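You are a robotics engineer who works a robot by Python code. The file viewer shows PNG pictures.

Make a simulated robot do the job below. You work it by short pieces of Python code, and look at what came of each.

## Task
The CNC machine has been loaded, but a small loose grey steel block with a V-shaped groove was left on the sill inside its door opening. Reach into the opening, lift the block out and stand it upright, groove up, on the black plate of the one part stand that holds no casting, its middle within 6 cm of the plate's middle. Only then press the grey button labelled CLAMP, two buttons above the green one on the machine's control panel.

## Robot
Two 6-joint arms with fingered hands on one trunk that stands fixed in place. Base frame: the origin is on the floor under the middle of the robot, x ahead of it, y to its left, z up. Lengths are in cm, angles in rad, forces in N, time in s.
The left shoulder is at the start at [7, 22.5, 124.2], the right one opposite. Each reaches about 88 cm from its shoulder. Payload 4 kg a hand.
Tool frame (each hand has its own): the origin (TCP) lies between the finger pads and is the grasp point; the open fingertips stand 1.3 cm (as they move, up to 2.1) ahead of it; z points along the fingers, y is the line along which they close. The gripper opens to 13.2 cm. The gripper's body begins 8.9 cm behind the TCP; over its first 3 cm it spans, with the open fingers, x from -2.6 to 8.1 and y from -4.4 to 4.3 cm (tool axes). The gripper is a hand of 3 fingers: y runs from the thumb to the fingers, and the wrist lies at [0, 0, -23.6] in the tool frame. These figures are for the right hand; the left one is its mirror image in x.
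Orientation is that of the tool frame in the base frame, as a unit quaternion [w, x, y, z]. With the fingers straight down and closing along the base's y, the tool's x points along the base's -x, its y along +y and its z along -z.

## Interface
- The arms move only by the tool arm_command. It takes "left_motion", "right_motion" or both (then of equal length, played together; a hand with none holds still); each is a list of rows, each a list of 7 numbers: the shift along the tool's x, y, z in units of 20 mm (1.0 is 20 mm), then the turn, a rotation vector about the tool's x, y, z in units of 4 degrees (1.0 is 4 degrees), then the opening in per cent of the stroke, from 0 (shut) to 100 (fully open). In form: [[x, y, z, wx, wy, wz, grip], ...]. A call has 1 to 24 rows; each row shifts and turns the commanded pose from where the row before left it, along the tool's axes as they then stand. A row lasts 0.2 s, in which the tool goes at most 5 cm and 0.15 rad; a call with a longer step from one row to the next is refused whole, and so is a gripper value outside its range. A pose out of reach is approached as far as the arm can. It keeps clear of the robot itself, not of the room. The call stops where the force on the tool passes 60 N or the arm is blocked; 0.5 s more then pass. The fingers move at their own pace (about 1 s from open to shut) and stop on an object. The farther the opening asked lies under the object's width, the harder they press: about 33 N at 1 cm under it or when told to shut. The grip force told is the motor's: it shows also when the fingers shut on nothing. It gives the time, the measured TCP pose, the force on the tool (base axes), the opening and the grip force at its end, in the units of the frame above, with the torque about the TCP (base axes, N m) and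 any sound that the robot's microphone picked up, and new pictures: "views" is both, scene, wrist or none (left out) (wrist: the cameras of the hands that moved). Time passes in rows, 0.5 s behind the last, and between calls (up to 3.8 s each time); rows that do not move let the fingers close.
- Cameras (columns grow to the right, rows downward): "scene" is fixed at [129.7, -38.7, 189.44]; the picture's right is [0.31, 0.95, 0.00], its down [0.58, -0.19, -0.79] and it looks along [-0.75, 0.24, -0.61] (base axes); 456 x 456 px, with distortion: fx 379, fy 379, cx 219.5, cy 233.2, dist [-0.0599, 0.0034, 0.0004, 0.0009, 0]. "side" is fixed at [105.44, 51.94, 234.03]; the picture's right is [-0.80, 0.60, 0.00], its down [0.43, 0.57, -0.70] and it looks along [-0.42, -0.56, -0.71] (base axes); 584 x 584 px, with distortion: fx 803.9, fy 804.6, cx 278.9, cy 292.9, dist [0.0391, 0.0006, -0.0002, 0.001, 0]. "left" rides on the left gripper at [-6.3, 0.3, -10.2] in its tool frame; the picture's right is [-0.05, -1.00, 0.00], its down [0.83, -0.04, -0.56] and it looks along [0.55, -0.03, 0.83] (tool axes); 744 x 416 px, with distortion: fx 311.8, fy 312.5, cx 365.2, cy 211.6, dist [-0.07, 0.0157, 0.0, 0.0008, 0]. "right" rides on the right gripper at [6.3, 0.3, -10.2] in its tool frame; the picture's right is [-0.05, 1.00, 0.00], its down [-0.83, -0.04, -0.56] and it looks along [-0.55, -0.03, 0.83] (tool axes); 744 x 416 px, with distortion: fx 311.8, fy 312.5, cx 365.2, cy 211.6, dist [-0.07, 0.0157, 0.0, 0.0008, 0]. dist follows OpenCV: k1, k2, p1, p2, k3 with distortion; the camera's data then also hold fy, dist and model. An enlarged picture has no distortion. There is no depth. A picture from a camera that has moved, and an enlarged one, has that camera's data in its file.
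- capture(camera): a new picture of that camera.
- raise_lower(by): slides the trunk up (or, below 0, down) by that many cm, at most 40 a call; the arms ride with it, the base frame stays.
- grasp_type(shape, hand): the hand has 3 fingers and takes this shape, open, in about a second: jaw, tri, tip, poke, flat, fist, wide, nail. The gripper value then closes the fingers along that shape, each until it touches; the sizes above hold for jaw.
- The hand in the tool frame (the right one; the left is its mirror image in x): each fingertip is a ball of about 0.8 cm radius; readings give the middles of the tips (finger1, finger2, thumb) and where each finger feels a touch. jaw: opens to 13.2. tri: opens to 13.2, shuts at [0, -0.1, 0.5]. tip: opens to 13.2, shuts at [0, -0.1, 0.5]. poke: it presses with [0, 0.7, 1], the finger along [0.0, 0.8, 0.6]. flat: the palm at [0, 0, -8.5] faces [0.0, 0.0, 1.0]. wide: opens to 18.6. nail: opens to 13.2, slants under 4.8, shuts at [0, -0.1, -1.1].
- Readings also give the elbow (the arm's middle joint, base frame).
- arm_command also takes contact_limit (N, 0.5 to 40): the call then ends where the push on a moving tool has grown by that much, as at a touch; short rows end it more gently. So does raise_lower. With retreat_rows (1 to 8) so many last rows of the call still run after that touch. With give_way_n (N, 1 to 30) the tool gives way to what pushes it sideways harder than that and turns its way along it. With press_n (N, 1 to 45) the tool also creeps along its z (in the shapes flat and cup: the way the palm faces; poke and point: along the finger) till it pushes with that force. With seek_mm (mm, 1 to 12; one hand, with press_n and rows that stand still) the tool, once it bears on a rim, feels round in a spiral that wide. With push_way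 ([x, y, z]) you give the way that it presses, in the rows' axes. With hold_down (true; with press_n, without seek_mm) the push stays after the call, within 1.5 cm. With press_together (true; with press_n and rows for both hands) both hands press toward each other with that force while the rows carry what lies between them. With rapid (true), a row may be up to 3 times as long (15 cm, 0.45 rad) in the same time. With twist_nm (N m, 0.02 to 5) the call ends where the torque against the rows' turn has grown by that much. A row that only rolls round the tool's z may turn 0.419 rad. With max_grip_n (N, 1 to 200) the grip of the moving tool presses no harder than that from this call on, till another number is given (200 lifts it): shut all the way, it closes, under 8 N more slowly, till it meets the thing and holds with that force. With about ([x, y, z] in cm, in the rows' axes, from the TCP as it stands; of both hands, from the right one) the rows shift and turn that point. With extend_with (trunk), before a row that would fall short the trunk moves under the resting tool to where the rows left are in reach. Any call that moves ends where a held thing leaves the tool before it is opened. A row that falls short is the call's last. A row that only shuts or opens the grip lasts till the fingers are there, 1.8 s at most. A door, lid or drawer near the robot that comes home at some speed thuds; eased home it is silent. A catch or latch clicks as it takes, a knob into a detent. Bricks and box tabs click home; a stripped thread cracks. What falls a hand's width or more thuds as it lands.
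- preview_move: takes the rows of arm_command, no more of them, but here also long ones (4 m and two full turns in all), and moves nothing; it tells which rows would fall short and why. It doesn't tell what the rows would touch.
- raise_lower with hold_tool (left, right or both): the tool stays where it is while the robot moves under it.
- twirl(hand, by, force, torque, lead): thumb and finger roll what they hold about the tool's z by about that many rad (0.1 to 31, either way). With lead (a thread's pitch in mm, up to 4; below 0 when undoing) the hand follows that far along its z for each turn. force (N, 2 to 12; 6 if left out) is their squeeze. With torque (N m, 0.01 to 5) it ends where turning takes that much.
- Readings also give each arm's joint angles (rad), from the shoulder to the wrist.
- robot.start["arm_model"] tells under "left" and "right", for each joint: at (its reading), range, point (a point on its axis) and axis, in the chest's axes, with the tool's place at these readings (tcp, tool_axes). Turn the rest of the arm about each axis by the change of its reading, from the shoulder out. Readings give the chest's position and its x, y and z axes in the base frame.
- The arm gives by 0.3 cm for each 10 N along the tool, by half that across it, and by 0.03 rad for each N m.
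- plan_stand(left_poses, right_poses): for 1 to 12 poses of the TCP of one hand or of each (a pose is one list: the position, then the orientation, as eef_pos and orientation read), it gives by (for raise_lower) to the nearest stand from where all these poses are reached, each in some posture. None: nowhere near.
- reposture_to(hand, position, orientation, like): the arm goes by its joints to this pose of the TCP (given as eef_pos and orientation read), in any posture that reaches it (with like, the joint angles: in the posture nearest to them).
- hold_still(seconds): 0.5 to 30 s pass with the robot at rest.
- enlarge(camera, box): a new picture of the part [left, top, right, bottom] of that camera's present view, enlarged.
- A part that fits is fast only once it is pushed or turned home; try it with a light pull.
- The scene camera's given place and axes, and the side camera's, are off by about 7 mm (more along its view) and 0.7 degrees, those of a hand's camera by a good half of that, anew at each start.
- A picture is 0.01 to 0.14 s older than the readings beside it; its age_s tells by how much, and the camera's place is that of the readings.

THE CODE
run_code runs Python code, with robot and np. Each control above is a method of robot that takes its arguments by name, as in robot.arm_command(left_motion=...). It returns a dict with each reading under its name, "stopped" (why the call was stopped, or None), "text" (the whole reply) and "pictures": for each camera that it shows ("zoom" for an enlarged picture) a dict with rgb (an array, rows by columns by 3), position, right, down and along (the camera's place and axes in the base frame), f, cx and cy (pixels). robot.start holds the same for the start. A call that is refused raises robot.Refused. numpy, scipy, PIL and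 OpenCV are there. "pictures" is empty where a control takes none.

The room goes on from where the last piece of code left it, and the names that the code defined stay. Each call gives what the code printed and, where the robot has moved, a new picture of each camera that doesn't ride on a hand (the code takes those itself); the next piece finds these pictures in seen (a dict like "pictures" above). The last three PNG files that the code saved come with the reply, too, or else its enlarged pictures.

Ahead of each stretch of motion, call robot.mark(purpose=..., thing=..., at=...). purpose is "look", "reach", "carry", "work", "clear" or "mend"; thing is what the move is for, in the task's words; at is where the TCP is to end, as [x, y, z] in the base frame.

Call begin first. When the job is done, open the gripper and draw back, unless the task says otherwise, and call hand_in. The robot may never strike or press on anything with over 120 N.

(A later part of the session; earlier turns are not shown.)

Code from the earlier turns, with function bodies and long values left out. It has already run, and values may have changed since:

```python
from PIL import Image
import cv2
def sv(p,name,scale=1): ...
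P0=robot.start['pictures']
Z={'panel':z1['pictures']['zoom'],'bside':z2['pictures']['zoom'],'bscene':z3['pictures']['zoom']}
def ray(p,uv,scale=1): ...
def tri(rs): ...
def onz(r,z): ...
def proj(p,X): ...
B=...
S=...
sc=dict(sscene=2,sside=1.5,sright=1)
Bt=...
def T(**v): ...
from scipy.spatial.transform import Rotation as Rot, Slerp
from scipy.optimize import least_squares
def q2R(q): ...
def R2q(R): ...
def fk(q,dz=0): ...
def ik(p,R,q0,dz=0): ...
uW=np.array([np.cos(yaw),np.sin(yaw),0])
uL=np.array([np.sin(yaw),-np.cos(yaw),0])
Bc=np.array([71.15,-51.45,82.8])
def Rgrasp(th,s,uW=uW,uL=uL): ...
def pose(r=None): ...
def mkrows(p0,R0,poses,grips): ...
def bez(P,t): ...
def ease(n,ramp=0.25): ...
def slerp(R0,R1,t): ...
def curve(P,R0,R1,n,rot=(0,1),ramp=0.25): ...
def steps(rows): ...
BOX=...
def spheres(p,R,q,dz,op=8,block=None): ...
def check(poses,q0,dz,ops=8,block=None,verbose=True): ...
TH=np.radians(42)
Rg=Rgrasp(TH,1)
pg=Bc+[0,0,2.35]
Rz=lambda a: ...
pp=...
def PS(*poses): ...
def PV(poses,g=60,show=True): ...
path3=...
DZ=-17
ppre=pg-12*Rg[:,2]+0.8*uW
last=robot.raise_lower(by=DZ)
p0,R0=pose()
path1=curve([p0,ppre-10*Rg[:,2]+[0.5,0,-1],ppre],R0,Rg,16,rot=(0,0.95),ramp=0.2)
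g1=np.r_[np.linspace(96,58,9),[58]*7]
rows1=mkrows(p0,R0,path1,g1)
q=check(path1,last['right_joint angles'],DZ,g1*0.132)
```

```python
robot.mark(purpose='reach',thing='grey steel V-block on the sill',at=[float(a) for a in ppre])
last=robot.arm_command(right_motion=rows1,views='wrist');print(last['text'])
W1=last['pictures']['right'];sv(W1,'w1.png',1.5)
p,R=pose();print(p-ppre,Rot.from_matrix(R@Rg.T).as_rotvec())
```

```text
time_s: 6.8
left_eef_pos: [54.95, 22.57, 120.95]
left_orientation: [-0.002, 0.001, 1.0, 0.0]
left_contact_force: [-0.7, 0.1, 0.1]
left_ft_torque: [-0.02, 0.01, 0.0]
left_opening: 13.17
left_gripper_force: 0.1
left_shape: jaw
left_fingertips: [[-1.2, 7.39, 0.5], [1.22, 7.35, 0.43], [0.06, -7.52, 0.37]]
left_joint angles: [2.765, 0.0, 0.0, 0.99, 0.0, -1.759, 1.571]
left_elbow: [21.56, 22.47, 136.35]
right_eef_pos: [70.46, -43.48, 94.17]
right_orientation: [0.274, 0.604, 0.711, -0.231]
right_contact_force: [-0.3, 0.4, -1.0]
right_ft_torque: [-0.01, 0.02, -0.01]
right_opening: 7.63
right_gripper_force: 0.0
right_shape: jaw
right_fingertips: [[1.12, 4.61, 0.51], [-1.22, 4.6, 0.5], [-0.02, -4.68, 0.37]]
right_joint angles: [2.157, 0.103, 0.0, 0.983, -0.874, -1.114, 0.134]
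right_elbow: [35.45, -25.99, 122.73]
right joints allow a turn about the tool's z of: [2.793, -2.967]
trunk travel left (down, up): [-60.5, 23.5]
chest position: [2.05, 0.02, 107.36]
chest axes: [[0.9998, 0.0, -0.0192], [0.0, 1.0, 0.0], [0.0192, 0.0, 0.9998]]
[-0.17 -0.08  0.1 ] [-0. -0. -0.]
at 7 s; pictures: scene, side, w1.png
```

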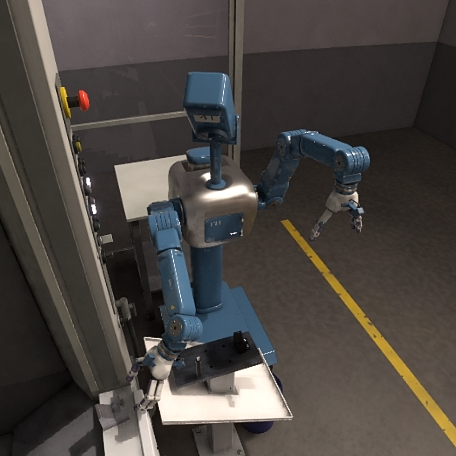

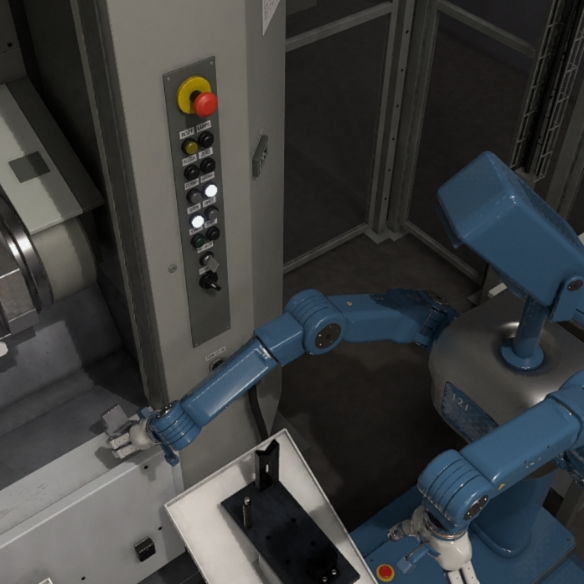

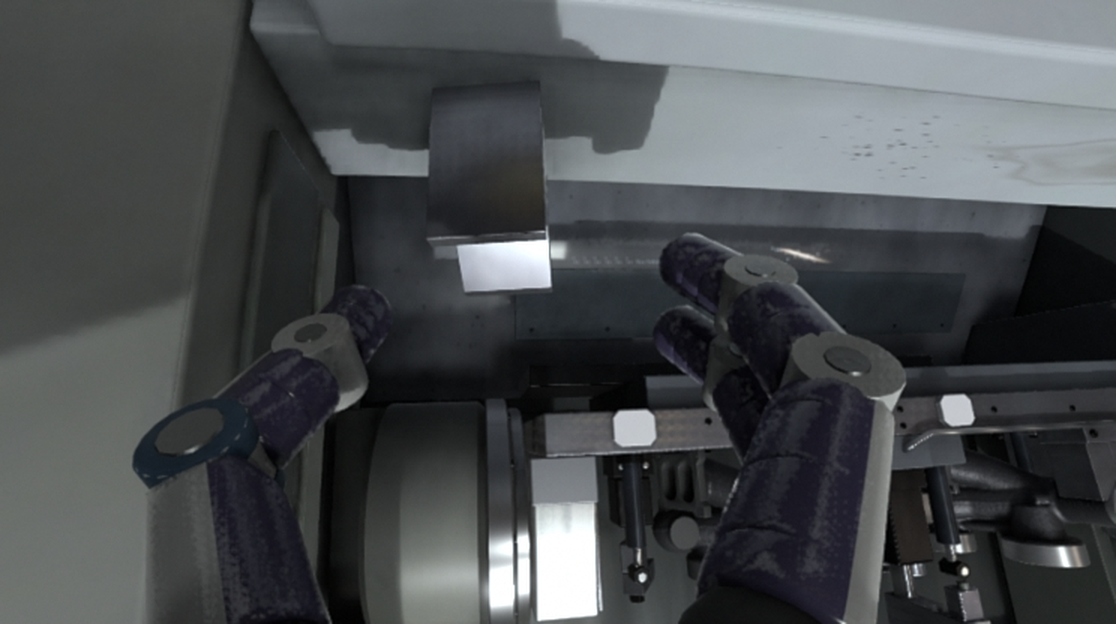

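```python
z=robot.enlarge(camera='right',box=[240,40,420,210]);Z['w1z']=z['pictures']['zoom'];sc['w1z']=2
Z['w1']=W1;sc['w1']=1.5
im=np.array(Image.fromarray(Z['w1z']['rgb']).resize((Z['w1z']['rgb'].shape[1]*2,Z['w1z']['rgb'].shape[0]*2),Image.LANCZOS))
for a in(-1,1):
    for b in(-1,1):
        for c in(0,6.8):
            X=Bc+a*2.28*uW+b*3.65*uL+[0,0,c];uv=(proj(Z['w1z'],X)+.5)*2-.5;print(a,b,c,uv)
            cv2.circle(im,tuple(int(round(x)) for x in uv),3,(255,0,0),-1)
Image.fromarray(im).save('w1z.png')
for nm,uv,zz in [('sill back corner',(333,174),82.8),('sill front corner',(253,35),82.8)]:
    print(nm,onz(ray(W1,uv,1.5),zz))
```

```text
-1 -1 0 [664.46  28.53]
-1 -1 6.8 [662.08 513.21]
-1 1 0 [748.95 349.53]
-1 1 6.8 [752.99 715.79]
1 -1 0 [1019.89    6.84]
1 -1 6.8 [1051.69  492.88]
1 1 0 [1008.04  335.26]
1 1 6.8 [1029.78  702.4 ]
sill back corner [ 60.22 -56.91  82.8 ]
sill front corner [ 60.17 -47.05  82.8 ]
at 7 s; pictures: w1z.png
```

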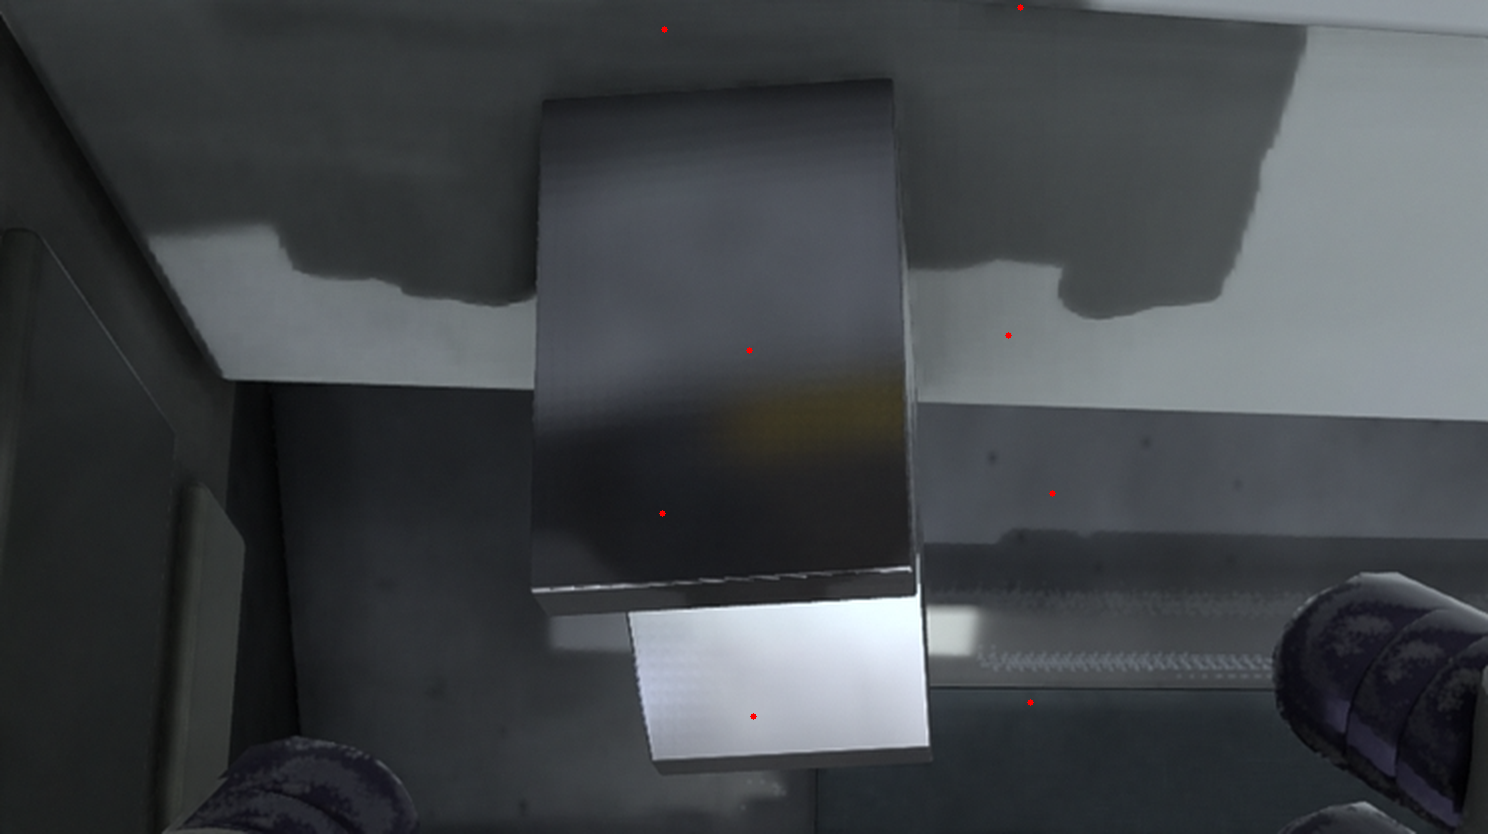

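```python
z=robot.enlarge(camera='side',box=[90,380,200,490]);Z['s2']=z['pictures']['zoom'];sc['s2']=1.5
z=robot.enlarge(camera='scene',box=[95,330,195,430]);Z['c2']=z['pictures']['zoom'];sc['c2']=2
p,R=pose();tips=[p+R@np.array(t) for t in last['right_fingertips']];print(tips)
def overlay(key,Xs,name,s):
    P=Z[key] if isinstance(key,str) else key
    im=np.array(Image.fromarray(P['rgb']).resize((int(P['rgb'].shape[1]*s),int(P['rgb'].shape[0]*s)),Image.LANCZOS))
    for X in Xs:
        uv=(proj(P,X)+.5)*s-.5;cv2.circle(im,tuple(int(round(x)) for x in uv),3,(255,0,0),-1);print(name,X,uv)
    Image.fromarray(im).save(name)
overlay('s2',tips+[p-23.6*R[:,2]],'s2.png',1.5);overlay('c2',tips+[p-23.6*R[:,2]],'c2.png',2);overlay('w1',tips,'w1o.png',1.5)
```

```text
[array([ 74.93, -42.25,  93.05]), array([ 75.2 , -43.96,  94.63]), array([ 65.89, -44.5 ,  93.9 ])]
s2.png [ 74.93 -42.25  93.05] [255.67 536.62]
s2.png [ 75.2  -43.96  94.63] [205.46 462.83]
s2.png [ 65.89 -44.5   93.9 ] [508.87 287.67]
s2.png [ 67.85 -27.9  111.7 ] [721.02 345.72]
c2.png [ 74.93 -42.25  93.05] [445.28 650.3 ]
c2.png [ 75.2  -43.96  94.63] [381.96 648.66]
c2.png [ 65.89 -44.5   93.9 ] [326.49 394.64]
c2.png [ 67.85 -27.9  111.7 ] [819.79 -48.77]
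w1o.png [ 74.93 -42.25  93.05] [724.15 237.57]
w1o.png [ 75.2  -43.96  94.63] [710.99 315.13]
w1o.png [ 65.89 -44.5   93.9 ] [370.45 295.61]
at 7 s; pictures: s2.png, c2.png, w1o.png
```

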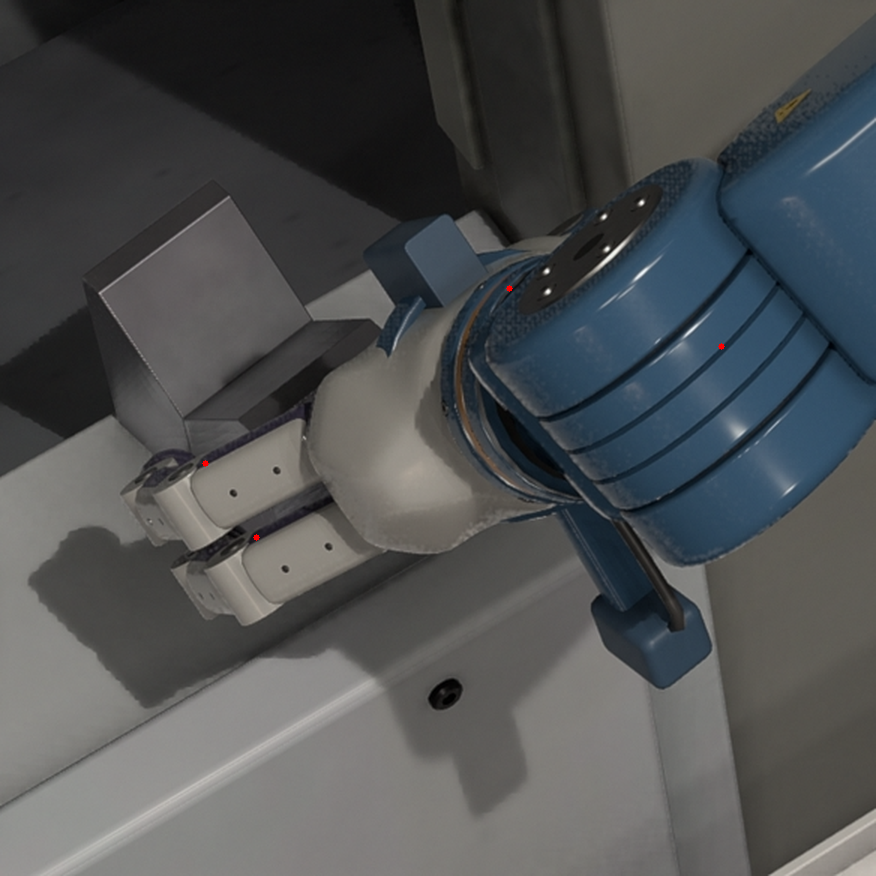

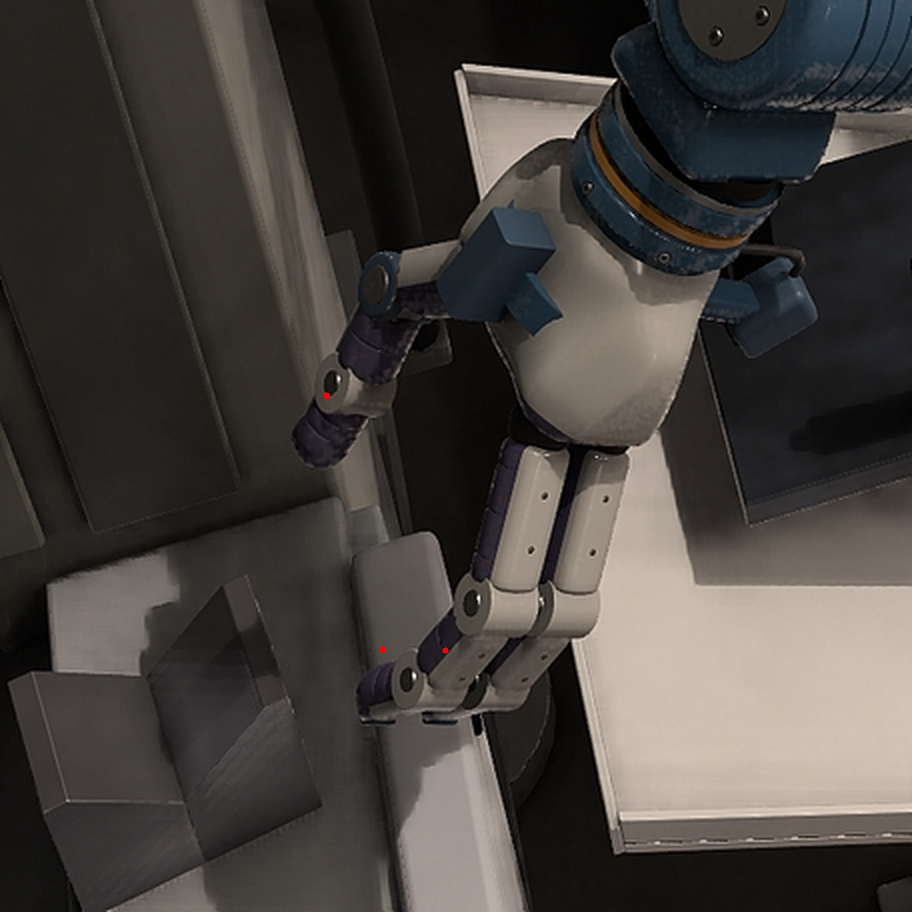

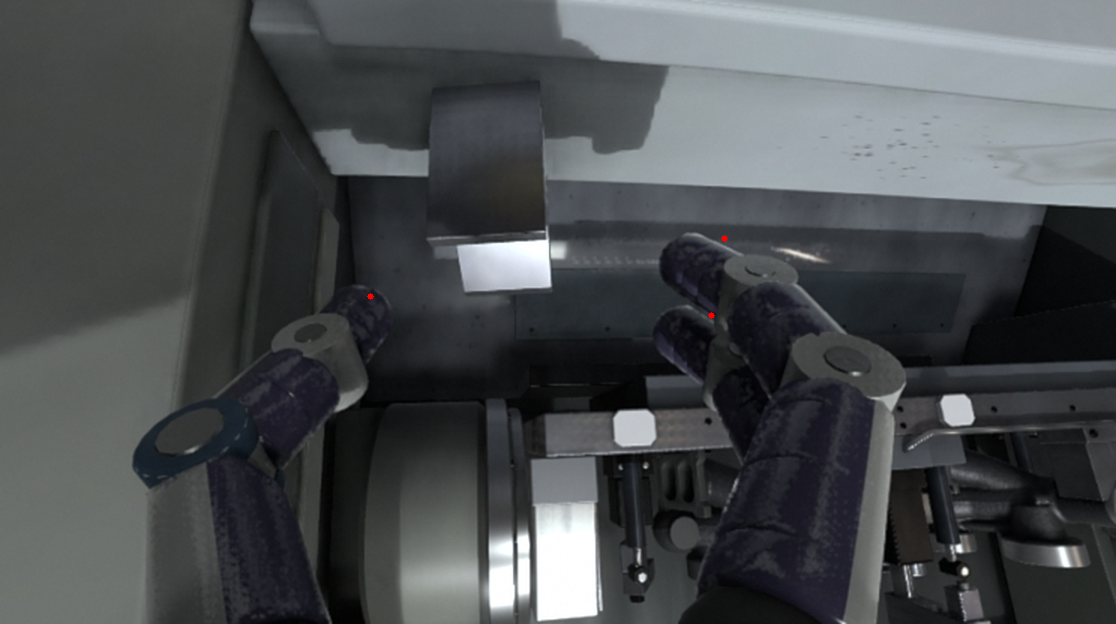

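```python
Z['r0']=P0['right'];sc['r0']=1.5
camof=dict(bside='side',bscene='scene',bright='right',sscene='scene',sside='side',sright='right',pscene='scene',pside2='side',panel='side',m1='side',m2='side',m3='scene',hside='side',hscene='scene',lscene='scene',w1='right',w1z='right',s2='side',c2='scene',r0='right')
FREE={}
FREE.update({k:dict(v) for k,v in B.items()});FREE.update({k:dict(S[k]) for k in ['h1','h2','h3','h4','c+x-y','c-x+y','pin','traycorner','tallV_+x']});FREE.update({k:dict(v) for k,v in Bt.items()})
FREE['n_top_o_+x']['w1z']=(911,568);FREE['n_top_o_-x']['w1z']=(531,591);FREE['n_bot_+x']['w1z']=(892,78);FREE['n_bot_-x']['w1z']=(543,100)
FREE['f_top_o_-x']['w1z']=(661,774);FREE['f_top_o_+x']['w1z']=(932,760);FREE['sillcorner']['w1z']=(224,378)
KNOWN=[]
def tipsof(r,h='right'):
    p=np.array(r[h+'_eef_pos']);R=q2R(r[h+'_orientation']);return [p+R@np.array(t) for t in r[h+'_fingertips']]
t0=tipsof(robot.start);t1=tipsof(last);tl=tipsof(robot.start,'left')
KNOWN+=[(t1[2],'w1',(361,313)),(t1[0],'w1',(693,264)),(t1[1],'w1',(683,336)),(t1[2],'c2',(320,441)),(t1[1],'c2',(380,697)),
(t0[2],'hscene',(220,855)),(t0[1],'hscene',(681,779)),(t0[2],'hside',(205,545)),(t0[1],'hside',(418,825)),(t0[0],'hside',(471,792)),
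(t0[2],'r0',(272,322)),(t0[0],'r0',(791,260)),(t0[1],'r0',(775,333)),(tl[2],'lscene',(207,862)),(tl[0],'lscene',(590,808))]
CAMS=['scene','side','right'];E={c:np.zeros(6) for c in CAMS}
def corr(P,e):
    A=np.c_[P['right'],P['down'],P['along']];A2=A@Rot.from_rotvec(np.radians(e[3:])).as_matrix()
    Q=dict(P);Q['position']=np.array(P['position'])+A@e[:3];Q['right'],Q['down'],Q['along']=A2.T;return Q
def BA(show=True):
    global E,XS
    names=list(FREE);X0=[tri([ray(Z[c],uv,sc[c]) for c,uv in FREE[k].items()])[0] for k in names]
    rr={(k,c):ray(Z[c],uv,sc[c])[1] for k in names for c,uv in FREE[k].items()}
    kr=[ray(Z[c],uv,sc[c])[1] for X,c,uv in KNOWN]
    def one(X,c,d,Q,sig):
        P=Z[c];A=np.c_[P['right'],P['down'],P['along']];dl=A.T@d
        A2=np.c_[Q['right'],Q['down'],Q['along']];v=A2.T@(X-Q['position'])
        s=sig+0.0006*np.linalg.norm(v)
        return (v[:2]-dl[:2]/dl[2]*v[2])/s
    def res(x):
        e={c:x[6*i:6*i+6] for i,c in enumerate(CAMS)};X=x[18:].reshape(-1,3)
        Q={c:corr(Z[c],e[camof[c]]) for c in camof};r=[]
        for k,Xi in zip(names,X):
            for c in FREE[k]: r.append(one(Xi,c,rr[k,c],Q[c],0.04))
        for (Xk,c,uv),d in zip(KNOWN,kr): r.append(one(Xk,c,d,Q[c],0.12))
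        for c in CAMS: r.append(e[c]/(np.array([.35,.35,.45,.4,.4,.4]) if c=='right' else np.array([.6,.6,.9,.7,.7,.7])))
        return np.concatenate(r)
    s=least_squares(res,np.r_[np.zeros(18),np.ravel(X0)],loss='soft_l1',f_scale=2)
    E={c:s.x[6*i:6*i+6] for i,c in enumerate(CAMS)};XS=dict(zip(names,s.x[18:].reshape(-1,3)))
    print(E,'rms',np.sqrt(np.mean(s.fun**2)),'max',np.abs(s.fun).max())
    print('known res',s.fun[-18-2*len(KNOWN):-18].reshape(-1,2).round(1).tolist())
    if show:
        for k in names: print(k,XS[k])
BA()
```

```text
{'scene': array([ 0.33, -0.47,  0.09,  0.33,  0.04,  0.51]), 'side': array([ 0.15,  0.31,  0.7 ,  0.24,  0.15, -0.26]), 'right': array([ 0.57, -0.5 , -0.96,  0.11,  0.2 ,  0.19])} rms 0.4045046272027457 max 2.1401400414301093
known res [[0.2, 0.7], [-1.0, -0.4], [-0.8, -0.8], [0.5, -0.2], [-0.1, -0.2], [0.1, -0.5], [0.3, 0.5], [-0.2, 0.1], [0.1, 0.0], [0.3, -0.2], [-0.2, 0.6], [1.1, 0.1], [0.4, -0.5], [-0.0, -0.4], [0.2, 0.7]]
n_top_o_+x [ 71.75 -46.97  90.02]
n_top_o_-x [ 67.27 -47.72  90.05]
groove+x [ 72.33 -50.6   87.15]
groove-x [ 67.92 -51.33  87.15]
f_top_o_-x [ 68.5 -55.   90.1]
f_top_o_+x [ 72.96 -54.25  90.11]
n_bot_+x [ 71.73 -46.9   83.23]
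n_bot_-x [ 67.26 -47.73  83.16]
f_bot_+x [ 73.04 -54.38  83.36]
screw [ 69.89 -41.86  82.11]
sillcorner [ 61.18 -54.73  83.14]
h1 [ 47.95 -17.54  70.99]
h2 [ 47.96 -10.54  70.94]
h3 [ 54.92 -17.55  70.9 ]
h4 [ 54.89 -10.55  70.77]
c+x-y [ 58.46 -30.91  70.49]
c-x+y [44.53  0.84 70.81]
pin [ 56.77 -22.52  81.92]
traycorner [ 34.66 -37.99  70.81]
tallV_+x [ 49.82 -28.34  86.02]
clamp [ 50.83 -43.34 146.35]
unclamp [ 47.74 -43.23 146.62]
open [ 50.92 -43.23 141.15]
start [ 50.87 -43.22 136.27]
reset [ 51.03 -43.13 156.88]
estop [ 49.55 -39.99 165.73]
paneltop+x [ 53.76 -44.83 170.4 ]
paneltop-x [ 44.77 -44.63 170.47]
at 7 s; pictures: none, as the robot has not moved
```

```python
def C(c): return corr(Z[c],E[camof[c]])
def T2(**v): return tri([ray(C(c),uv,sc[c]) for c,uv in v.items()])
p,R=pose()
for nm,v in dict(thumbkn=dict(w1=(190,432),c2=(377,283)),thumbdip=dict(w1=(309,333),c2=(332,383)),f2kn=dict(s2=(183,470),c2=(472,602))).items():
    X,e=T2(**v);print(nm,R.T@(X-p),e)
top=np.array([XS[k] for k in('n_top_o_+x','n_top_o_-x','f_top_o_-x','f_top_o_+x')])
Bc=np.r_[top.mean(0)[:2],83.2];yaw=np.radians(9.7)
uW=np.array([np.cos(yaw),np.sin(yaw),0]); uL=np.array([np.sin(yaw),-np.cos(yaw),0])
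Rg=Rgrasp(TH,1,uW,uL);pg=Bc+[0,0,2.5]-0.45*Rg[:,2];print(Bc,pg)
off=np.array([-0.95,0.5,0.6])
BOX={k:(np.array(a)+off,np.array(b)+off) for k,(a,b) in BOX.items()}
BOX['sill'][1][2]=83.2
path2=curve([p,pg-6*Rg[:,2]+0.3*uW,pg],R,Rg,9,ramp=0.3)
rows2=mkrows(p,R,path2,58);print(steps(rows2))
q=check(path2,last['right_joint angles'],DZ,7.6)
print(robot.preview_move(right_motion=rows2)['text'])
```

```text
thumbkn [ 0.05 -7.06 -4.05] [0.04, 0.04]
thumbdip [ 0.11 -5.9  -0.65] [0.1, 0.1]
f2kn [-2.02  5.77 -4.91] [0.03, 0.03]
[ 70.12 -50.98  83.2 ] [ 70.07 -50.69  86.03]
(np.float64(1.7205721993902712), np.float64(0.0010231610533381122))
{'pillar': (1.7, 'kn', 5), 'sill': (0.9, 'tip', 8), 'lip': (3.1, 'tip', 5), 'keys': (7.1, 'fore', 7)}
q end [ 2.01  0.24  0.    0.94 -0.98 -0.97  0.16] min [ 2.01  0.11  0.    0.94 -0.98 -1.11  0.14] max [ 2.16  0.24  0.    1.01 -0.88 -0.97  0.17] max step 0.030115443556247623
every row is in reach
right fingertips at the last pose, as now bent (base frame): [[74.6, -49.3, 84.9], [74.9, -51.1, 86.5], [65.6, -51.7, 85.7]]
at 7 s; pictures: scene, side
```

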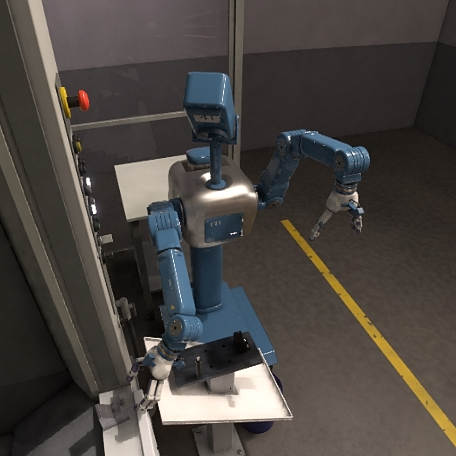

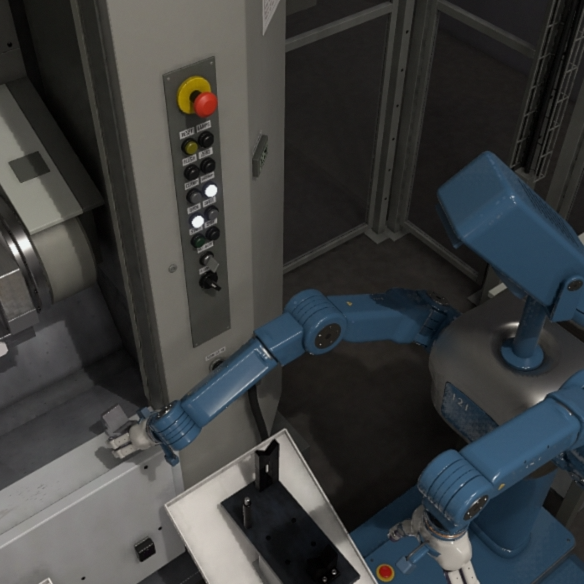

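```python
path2=curve([p,pg-5*Rg[:,2]+0.7*uW,pg],R,Rg,9,ramp=0.3)
rows2=mkrows(p,R,path2,np.r_[np.linspace(57,54,3),[54]*6])
robot.mark(purpose='reach',thing='grey steel V-block on the sill',at=[float(a) for a in pg])
last=robot.arm_command(right_motion=rows2,contact_limit=8,views='wrist')
def rep(r):
    print('\n'.join(l for l in r['text'].split('\n') if not l.startswith(('left_','chest'))))
rep(last)
Z['w2']=last['pictures']['right'];sc['w2']=1.5;camof['w2']='right'
p,R=pose();print(p-pg)
overlay(C('w2'),[XS[k] for k in('n_top_o_+x','n_top_o_-x','n_bot_+x','n_bot_-x')]+tipsof(last),'w2.png',1.5)
z=robot.enlarge(camera='scene',box=[85,350,175,440]);Z['c3']=z['pictures']['zoom'];sv(Z['c3'],'c3.png',2)
```

```text
time_s: 11.7
right_eef_pos: [70.19, -50.64, 86.0]
right_orientation: [0.273, 0.603, 0.713, -0.23]
right_contact_force: [0.5, 0.4, 0.7]
right_ft_torque: [0.0, -0.01, 0.0]
right_opening: 7.11
right_gripper_force: 0.1
right_shape: jaw
right_fingertips: [[1.18, 4.29, 0.51], [-1.21, 4.25, 0.5], [-0.01, -4.36, 0.44]]
right_joint angles: [2.005, 0.237, 0.0, 0.934, -0.977, -0.974, 0.155]
right_elbow: [36.93, -30.19, 117.55]
right joints allow a turn about the tool's z of: [2.793, -2.967]
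trunk travel left (down, up): [-60.5, 23.5]
[ 0.12  0.05 -0.03]
w2.png [ 71.75 -46.97  90.02] [641.68 475.34]
w2.png [ 67.27 -47.72  90.05] [399.21 485.61]
w2.png [ 71.73 -46.9   83.23] [614.3  150.18]
w2.png [ 67.26 -47.73  83.16] [411.44 161.77]
w2.png [ 74.33 -49.39  84.84] [688.03 261.89]
w2.png [ 74.59 -51.15  86.44] [677.86 334.3 ]
w2.png [ 65.94 -51.66  85.67] [381.52 315.06]
at 12 s; pictures: scene, side, w2.png, c3.png
```

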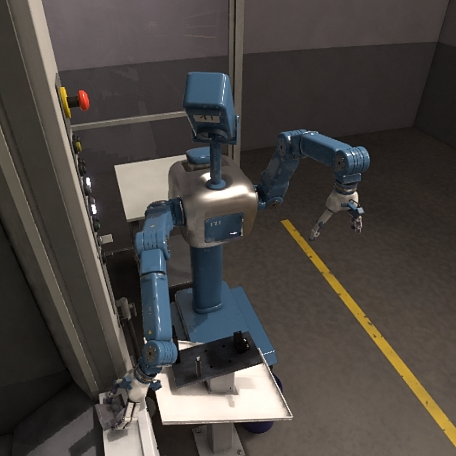

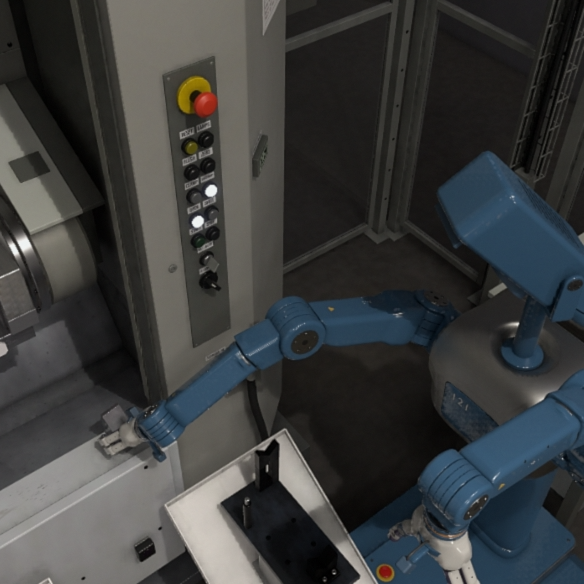

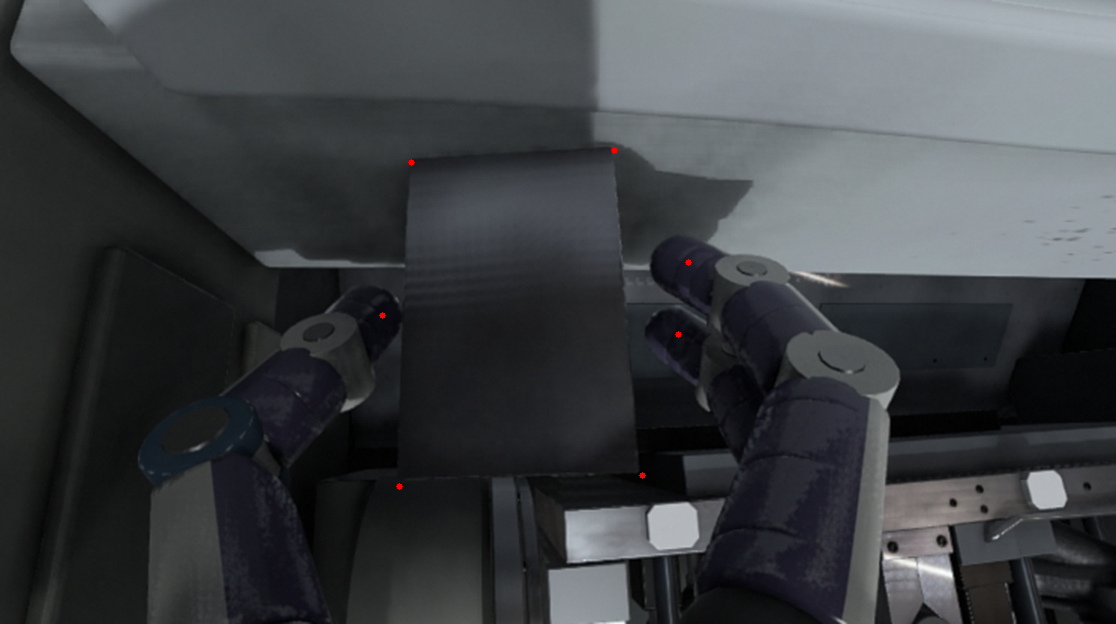

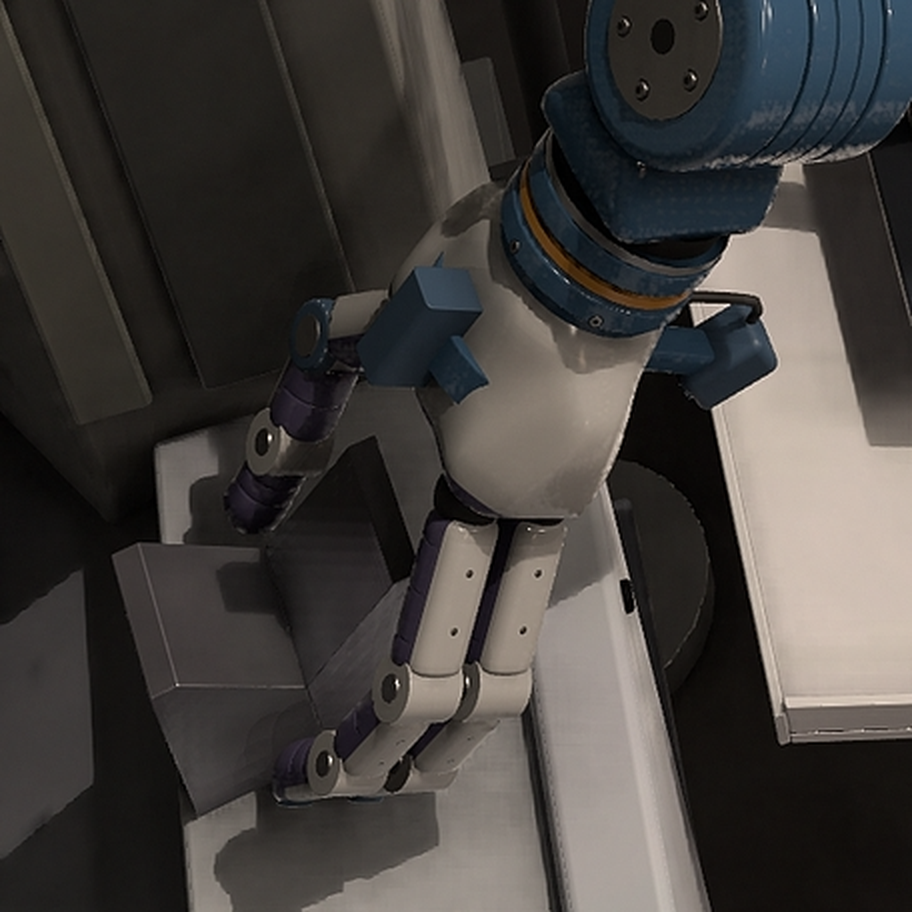

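```python
robot.mark(purpose='reach',thing='grey steel V-block on the sill',at=[float(a) for a in pg])
last=robot.arm_command(right_motion=[[0,0,0,0,0,0,0]],views='wrist');rep(last)
Z['w3']=last['pictures']['right'];sc['w3']=1.5;camof['w3']='right'
overlay(C('w3'),[XS[k] for k in('n_top_o_+x','n_top_o_-x','n_bot_+x','n_bot_-x')]+tipsof(last),'w3.png',1.5)
z=robot.enlarge(camera='scene',box=[85,350,175,440]);Z['c4']=z['pictures']['zoom'];sv(Z['c4'],'c4.png',2)
```

```text
time_s: 13.7
right_eef_pos: [70.22, -50.61, 86.01]
right_orientation: [0.274, 0.602, 0.714, -0.229]
right_contact_force: [-1.0, -1.6, 0.5]
right_mean force: [0.04, -0.36, -0.18]
right_ft_torque: [0.01, -0.05, 0.03]
right_opening: 4.1
right_gripper_force: 32.9
right_shape: jaw
right_fingertips: [[1.22, 2.93, 0.46], [-1.14, 2.9, 0.51], [0.0, -2.87, 0.44]]
right_touch: [[1.2, 2.41, 0.5], [-1.2, 2.33, 0.54], [0.03, -2.29, 0.34]]
right_joint angles: [2.005, 0.239, 0.0, 0.937, -0.979, -0.97, 0.157]
right_elbow: [36.93, -30.19, 117.55]
right joints allow a turn about the tool's z of: [2.793, -2.967]
trunk travel left (down, up): [-60.5, 23.5]
w3.png [ 71.75 -46.97  90.02] [641.01 479.22]
w3.png [ 67.27 -47.72  90.05] [403.68 489.88]
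w3.png [ 71.73 -46.9   83.23] [613.67 159.62]
w3.png [ 67.26 -47.73  83.16] [414.19 170.77]
w3.png [ 73.01 -49.52  84.86] [638.4  269.79]
w3.png [ 73.28 -51.29  86.4 ] [632.99 339.  ]
w3.png [ 67.44 -51.39  85.67] [434.95 317.61]
at 14 s; pictures: scene, side, w3.png, c4.png
```

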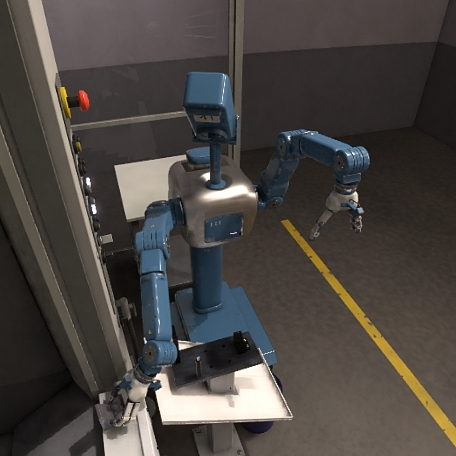

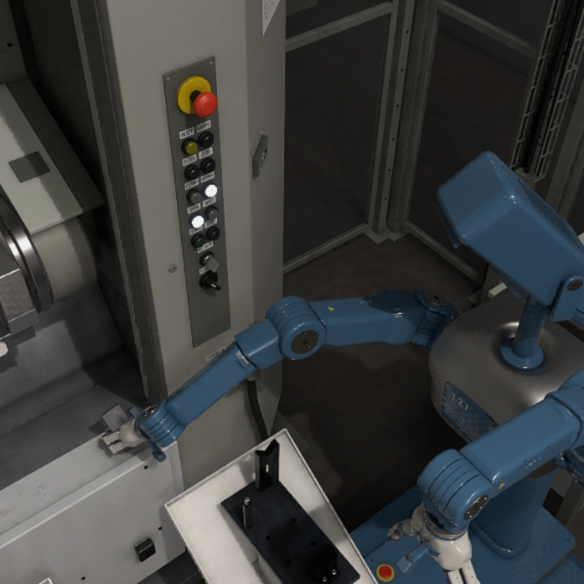

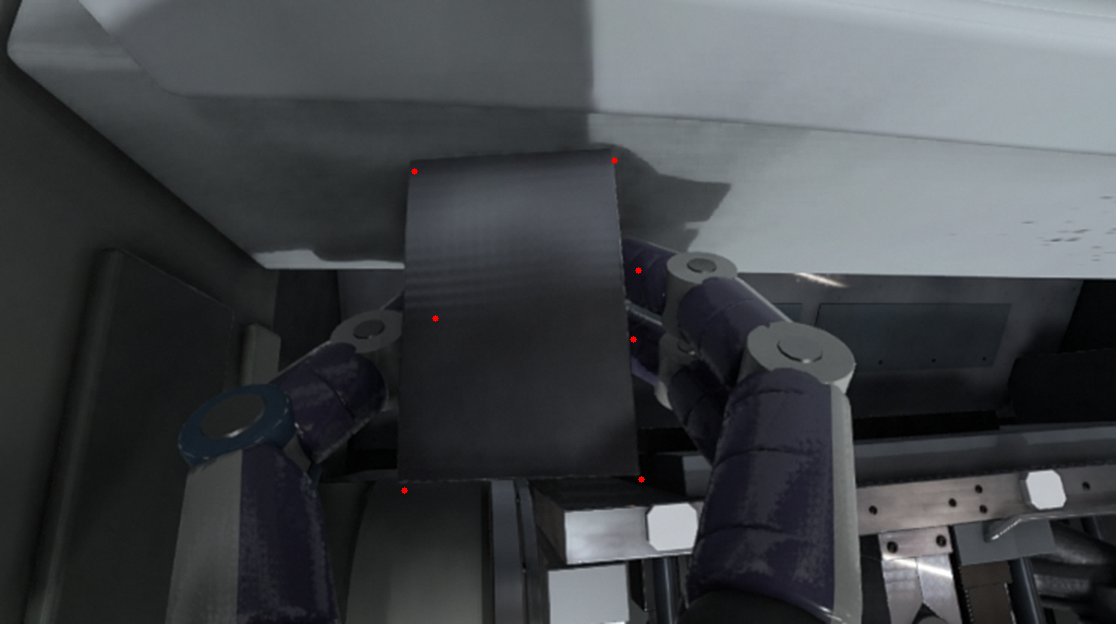

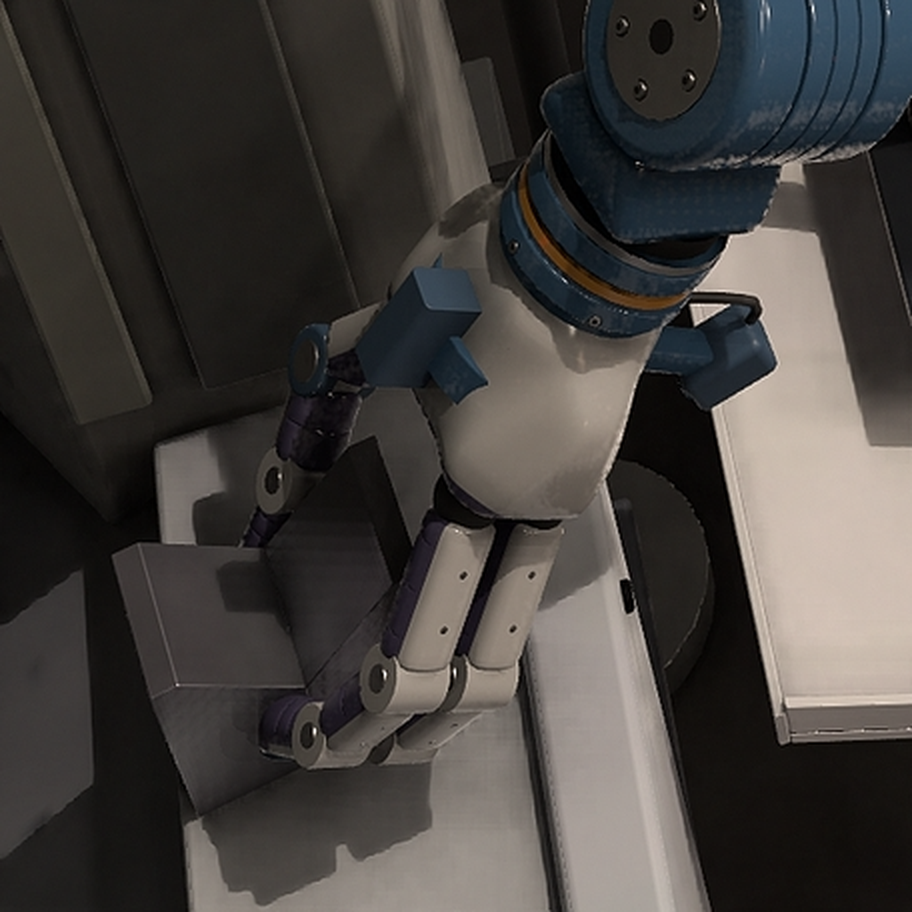

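```python
p,R=pose();pG,RG=p.copy(),R.copy()
blk=[RG.T@(Bc+a*2.28*uW+b*3.7*uL+np.array([0,0,c])-pG) for a in(-1,1) for b in(-1,0,1) for c in(0,3.4,6.85)]
bcen=RG.T@(Bc-pG);bup=RG.T@np.array([0,0,1.]);print(bcen,bup)
plift=p+[0.1,0.8,4.2]
rowsL=mkrows(p,R,curve([p,p+[0,0,2.5],plift],R,R,5,ramp=0.4),0)
robot.mark(purpose='carry',thing='grey steel V-block',at=[52.7,-15.3,73.6])
last=robot.arm_command(right_motion=rowsL,views='wrist');rep(last)
Z['w4']=last['pictures']['right'];sc['w4']=1.5;camof['w4']='right';sv(Z['w4'],'w4.png',1.5)
z=robot.enlarge(camera='scene',box=[85,350,175,440]);Z['c5']=z['pictures']['zoom'];sv(Z['c5'],'c5.png',2)
p,R=pose();print(p-plift,Rot.from_matrix(R@RG.T).as_rotvec()*57.3)
print(R.T@(Z['w4']['position']-p),R.T@Z['w4']['along'],RG.T@(Z['w3']['position']-pG),RG.T@Z['w3']['along'],Z['w2']['position'],Z['w3']['position'],Z['w2']['along']*100,Z['w3']['along']*100)
```

```text
[ 1.61 -0.17  2.33] [-0.67  0.   -0.74]
time_s: 15.9
right_eef_pos: [70.44, -49.86, 90.27]
right_orientation: [0.271, 0.602, 0.714, -0.232]
right_contact_force: [-0.3, -0.6, -15.3]
right_ft_torque: [0.05, 0.02, 0.01]
right_opening: 4.1
right_gripper_force: 33.1
right_shape: jaw
right_fingertips: [[1.22, 2.93, 0.46], [-1.14, 2.9, 0.51], [0.08, -2.61, 0.39]]
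right_touch: [[1.25, 2.32, 0.47], [-1.22, 2.43, 0.42], [0.01, -2.23, 0.4]]
right_joint angles: [2.087, 0.222, 0.0, 0.949, -0.949, -1.031, 0.103]
right_elbow: [35.79, -29.77, 120.32]
right joints allow a turn about the tool's z of: [2.967, -2.967]
trunk travel left (down, up): [-60.5, 23.5]
[ 0.12 -0.05  0.06] [-0.04  0.45 -0.17]
[  6.33   0.28 -10.25] [-0.55 -0.02  0.83] [  6.36   0.14 -10.27] [-0.55 -0.03  0.83] [ 68.46 -39.38  89.51] [ 68.38 -39.17  89.42] [ 13.14 -95.94 -24.93] [ 13.54 -95.88 -24.97]
at 16 s; pictures: scene, side, w4.png, c5.png
```

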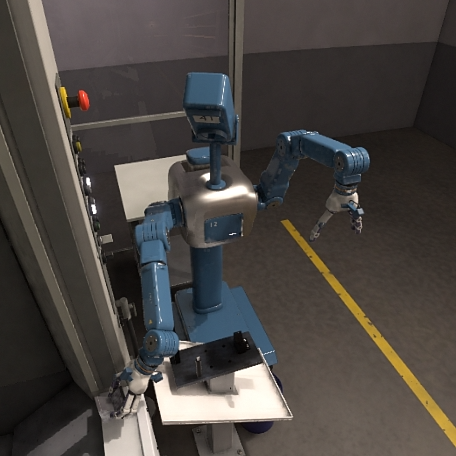

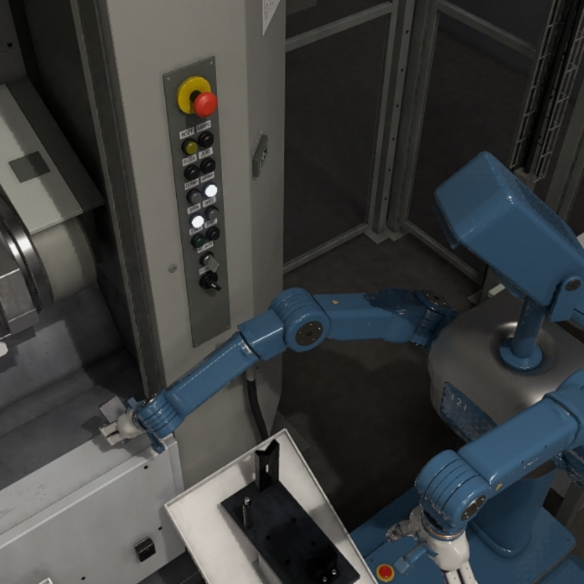

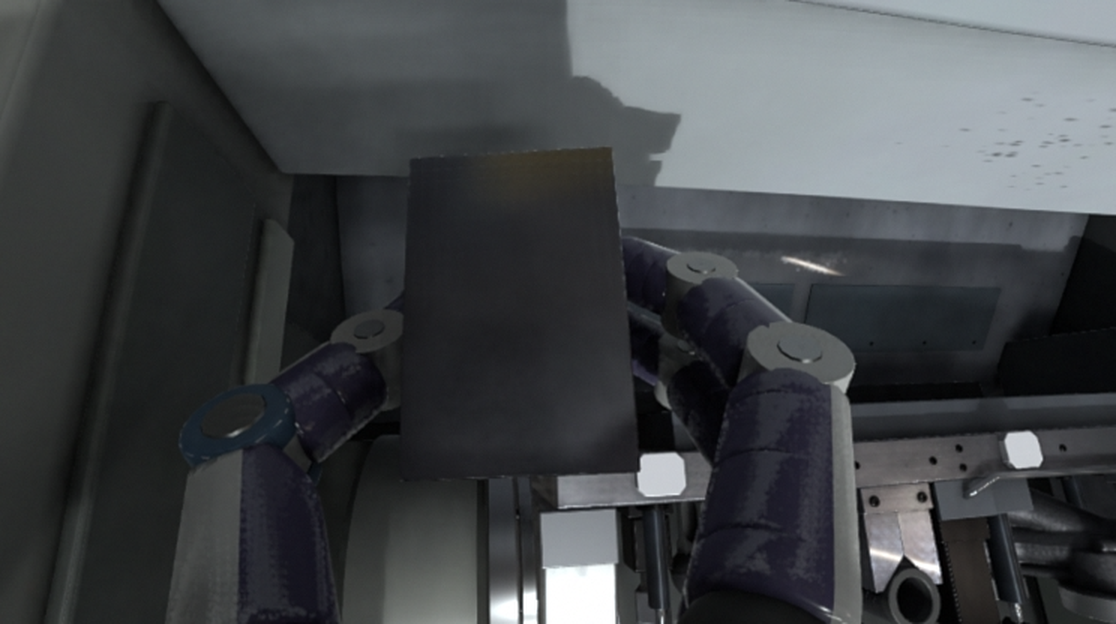

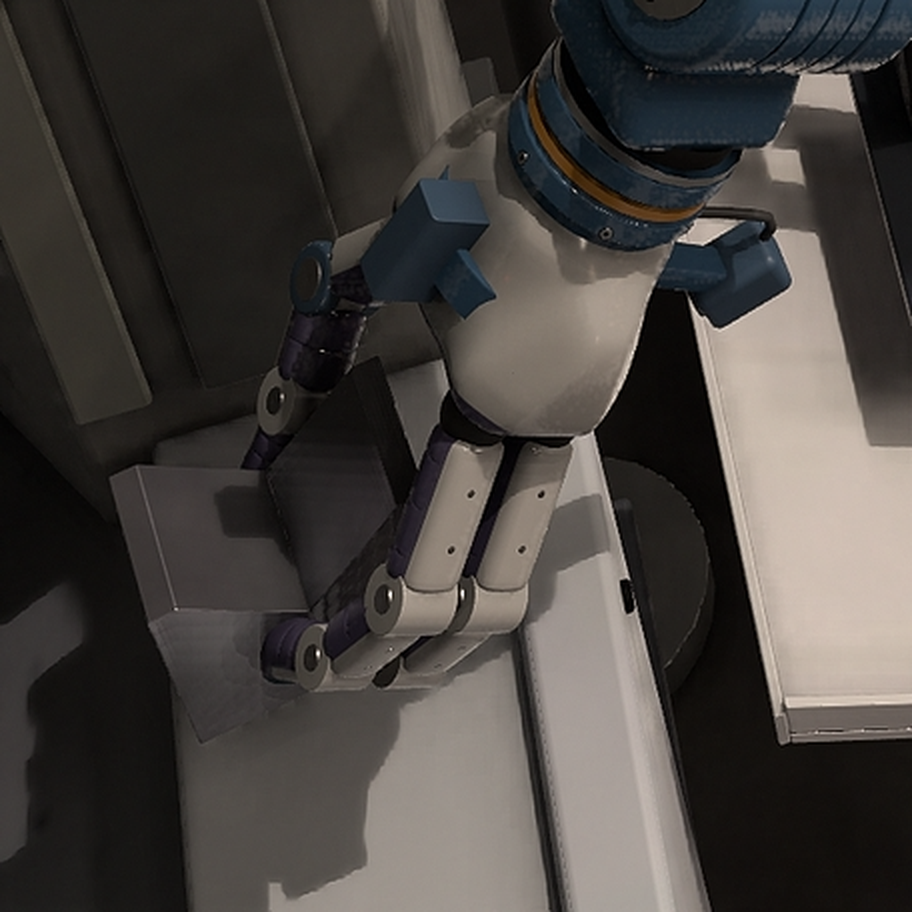

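```python
def spheres(p,R,q,dz,op=8,block=None):
    P=fk(q,dz)[2];S=[]
    for t in np.linspace(0,1,8): S.append(('fore',P[3]*(1-t)+P[5]*t,5.5-1.0*t))
    for t in np.linspace(0,1,6): S.append(('upper',P[1]*(1-t)+P[3]*t,6))
    S.append(('wrist',P[5],5.6))
    h=op/2+0.8;k=5.2+(op-4.1)*0.18;d=min(h+0.9,7.1)
    L=[('neck',(0,0,-17),4),('palm',(0,1.8,-11.5),3),('palm',(0,-1.8,-11.5),3),('cam',(6.9,0.3,-11.2),2),('box',(-4.8,0,-11.5),1.9)]
    for x,s in((1.2,1),(-1.2,1),(0,-1)): L+=[('tip',(x,s*h,0.5),0.8),('dip',(x,s*d,-1.5),1.1),('kn',(x,s*k,-4.9),1.3)]
    for nm,c,r in L: S.append((nm,p+R@np.array(c,float),r))
    if block is not None:
        for c in block: S.append(('block',p+R@c,0))
    return S
BOX['plate']=(np.array([44.2,-31,60]),np.array([58.6,1,70.8]));BOX['lowV']=(np.array([46.9,-7.2,69]),np.array([53.6,-1.5,76.4]))
BOX['pin']=(np.array([55.7,-23.6,69]),np.array([57.8,-21.5,82.1]));BOX['tallV']=(np.array([44,-30,69]),np.array([50.4,-27,86.2]))
Rp=Rz(42-99.7)@RG
btgt=np.array([52.5,-15.5,70.8]);pp=btgt-Rp@bcen;print(pp)
p,R=pose()
ph=pp+[0,0,2.2]
path3=curve([p,p+[-0.5,12,2],[63,-20,94],pp+[-0.5,2.5,19],pp+[-0.5,1,10],ph],R,Rp,24,rot=(0.17,0.75),ramp=0.3)
rows3=mkrows(p,R,path3,0);print(steps(rows3))
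q=check(path3,last['right_joint angles'],DZ,4.1,blk)
q=check([(ph,Rp),(pp,Rp),(pp,Rp)],q,DZ,[4.1,4.1,6.5],blk)
print(np.array([a for a,b in path3]))
print(robot.preview_move(right_motion=rows3)['text'])
print(robot.preview_move(right_motion=mkrows(p,R,path3[1::2]+[(pp-[0,0,1],Rp)],0))['text'])
```

```text
[ 52.87 -15.38  73.61]
(np.float64(3.0700525958158886), np.float64(0.10301030585998736))
{'pillar': (1.8, 'kn', 2), 'sill': (4.3, 'block', 0), 'lip': (3.5, 'block', 1), 'keys': (6.5, 'fore', 0), 'plate': (2.2, 'block', 23), 'tallV': (6.6, 'block', 13), 'pin': (2.3, 'dip', 22), 'lowV': (2.4, 'kn', 23), 'tray': (2.9, 'block', 23)}
q end [ 1.84 -0.34  0.    0.94 -0.21 -1.54  1.21] min [ 1.84 -0.36  0.    0.83 -0.94 -1.75  0.09] max [ 2.16  0.22  0.    1.08 -0.16 -1.04  1.21] max step 0.11232507597248054
{'plate': (0.0, 'block', 1), 'tallV': (7.4, 'block', 2), 'pin': (1.4, 'dip', 2), 'lowV': (0.7, 'kn', 2), 'tray': (0.7, 'block', 1)}
q end [ 1.78 -0.33  0.    0.89 -0.23 -1.53  1.23] min [ 1.78 -0.34  0.    0.89 -0.23 -1.54  1.21] max [ 1.84 -0.33  0.    0.94 -0.21 -1.53  1.23] max step 0.06225853218480393
[[ 70.43 -49.65  90.3 ]
 [ 70.39 -49.02  90.41]
 [ 70.3  -47.97  90.57]
 [ 70.13 -46.5   90.79]
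 [ 69.82 -44.63  91.06]
 [ 69.34 -42.35  91.35]
 [ 68.63 -39.69  91.65]
 [ 67.69 -36.78  91.92]
 [ 66.61 -33.91  92.11]
 [ 65.38 -31.1   92.22]
 [ 64.01 -28.35  92.21]
 [ 62.52 -25.68  92.05]
 [ 60.89 -23.1   91.69]
 [ 59.15 -20.65  91.05]
 [ 57.33 -18.42  90.  ]
 [ 55.54 -16.56  88.36]
 [ 54.04 -15.32  86.  ]
 [ 53.18 -14.85  83.42]
 [ 52.83 -14.83  81.1 ]
 [ 52.75 -14.97  79.19]
 [ 52.77 -15.14  77.71]
 [ 52.82 -15.28  76.65]
 [ 52.86 -15.36  76.02]
 [ 52.87 -15.38  75.81]]
every row is in reach
right fingertips at the last pose, as now bent (base frame): [[55.1, -17.3, 74.5], [53.7, -18.5, 76.1], [50.7, -13.7, 75.3]]
every row is in reach
right fingertips at the last pose, as now bent (base frame): [[55.1, -17.2, 71.3], [53.7, -18.4, 72.9], [50.7, -13.7, 72.1]]
at 16 s; pictures: scene, side
```

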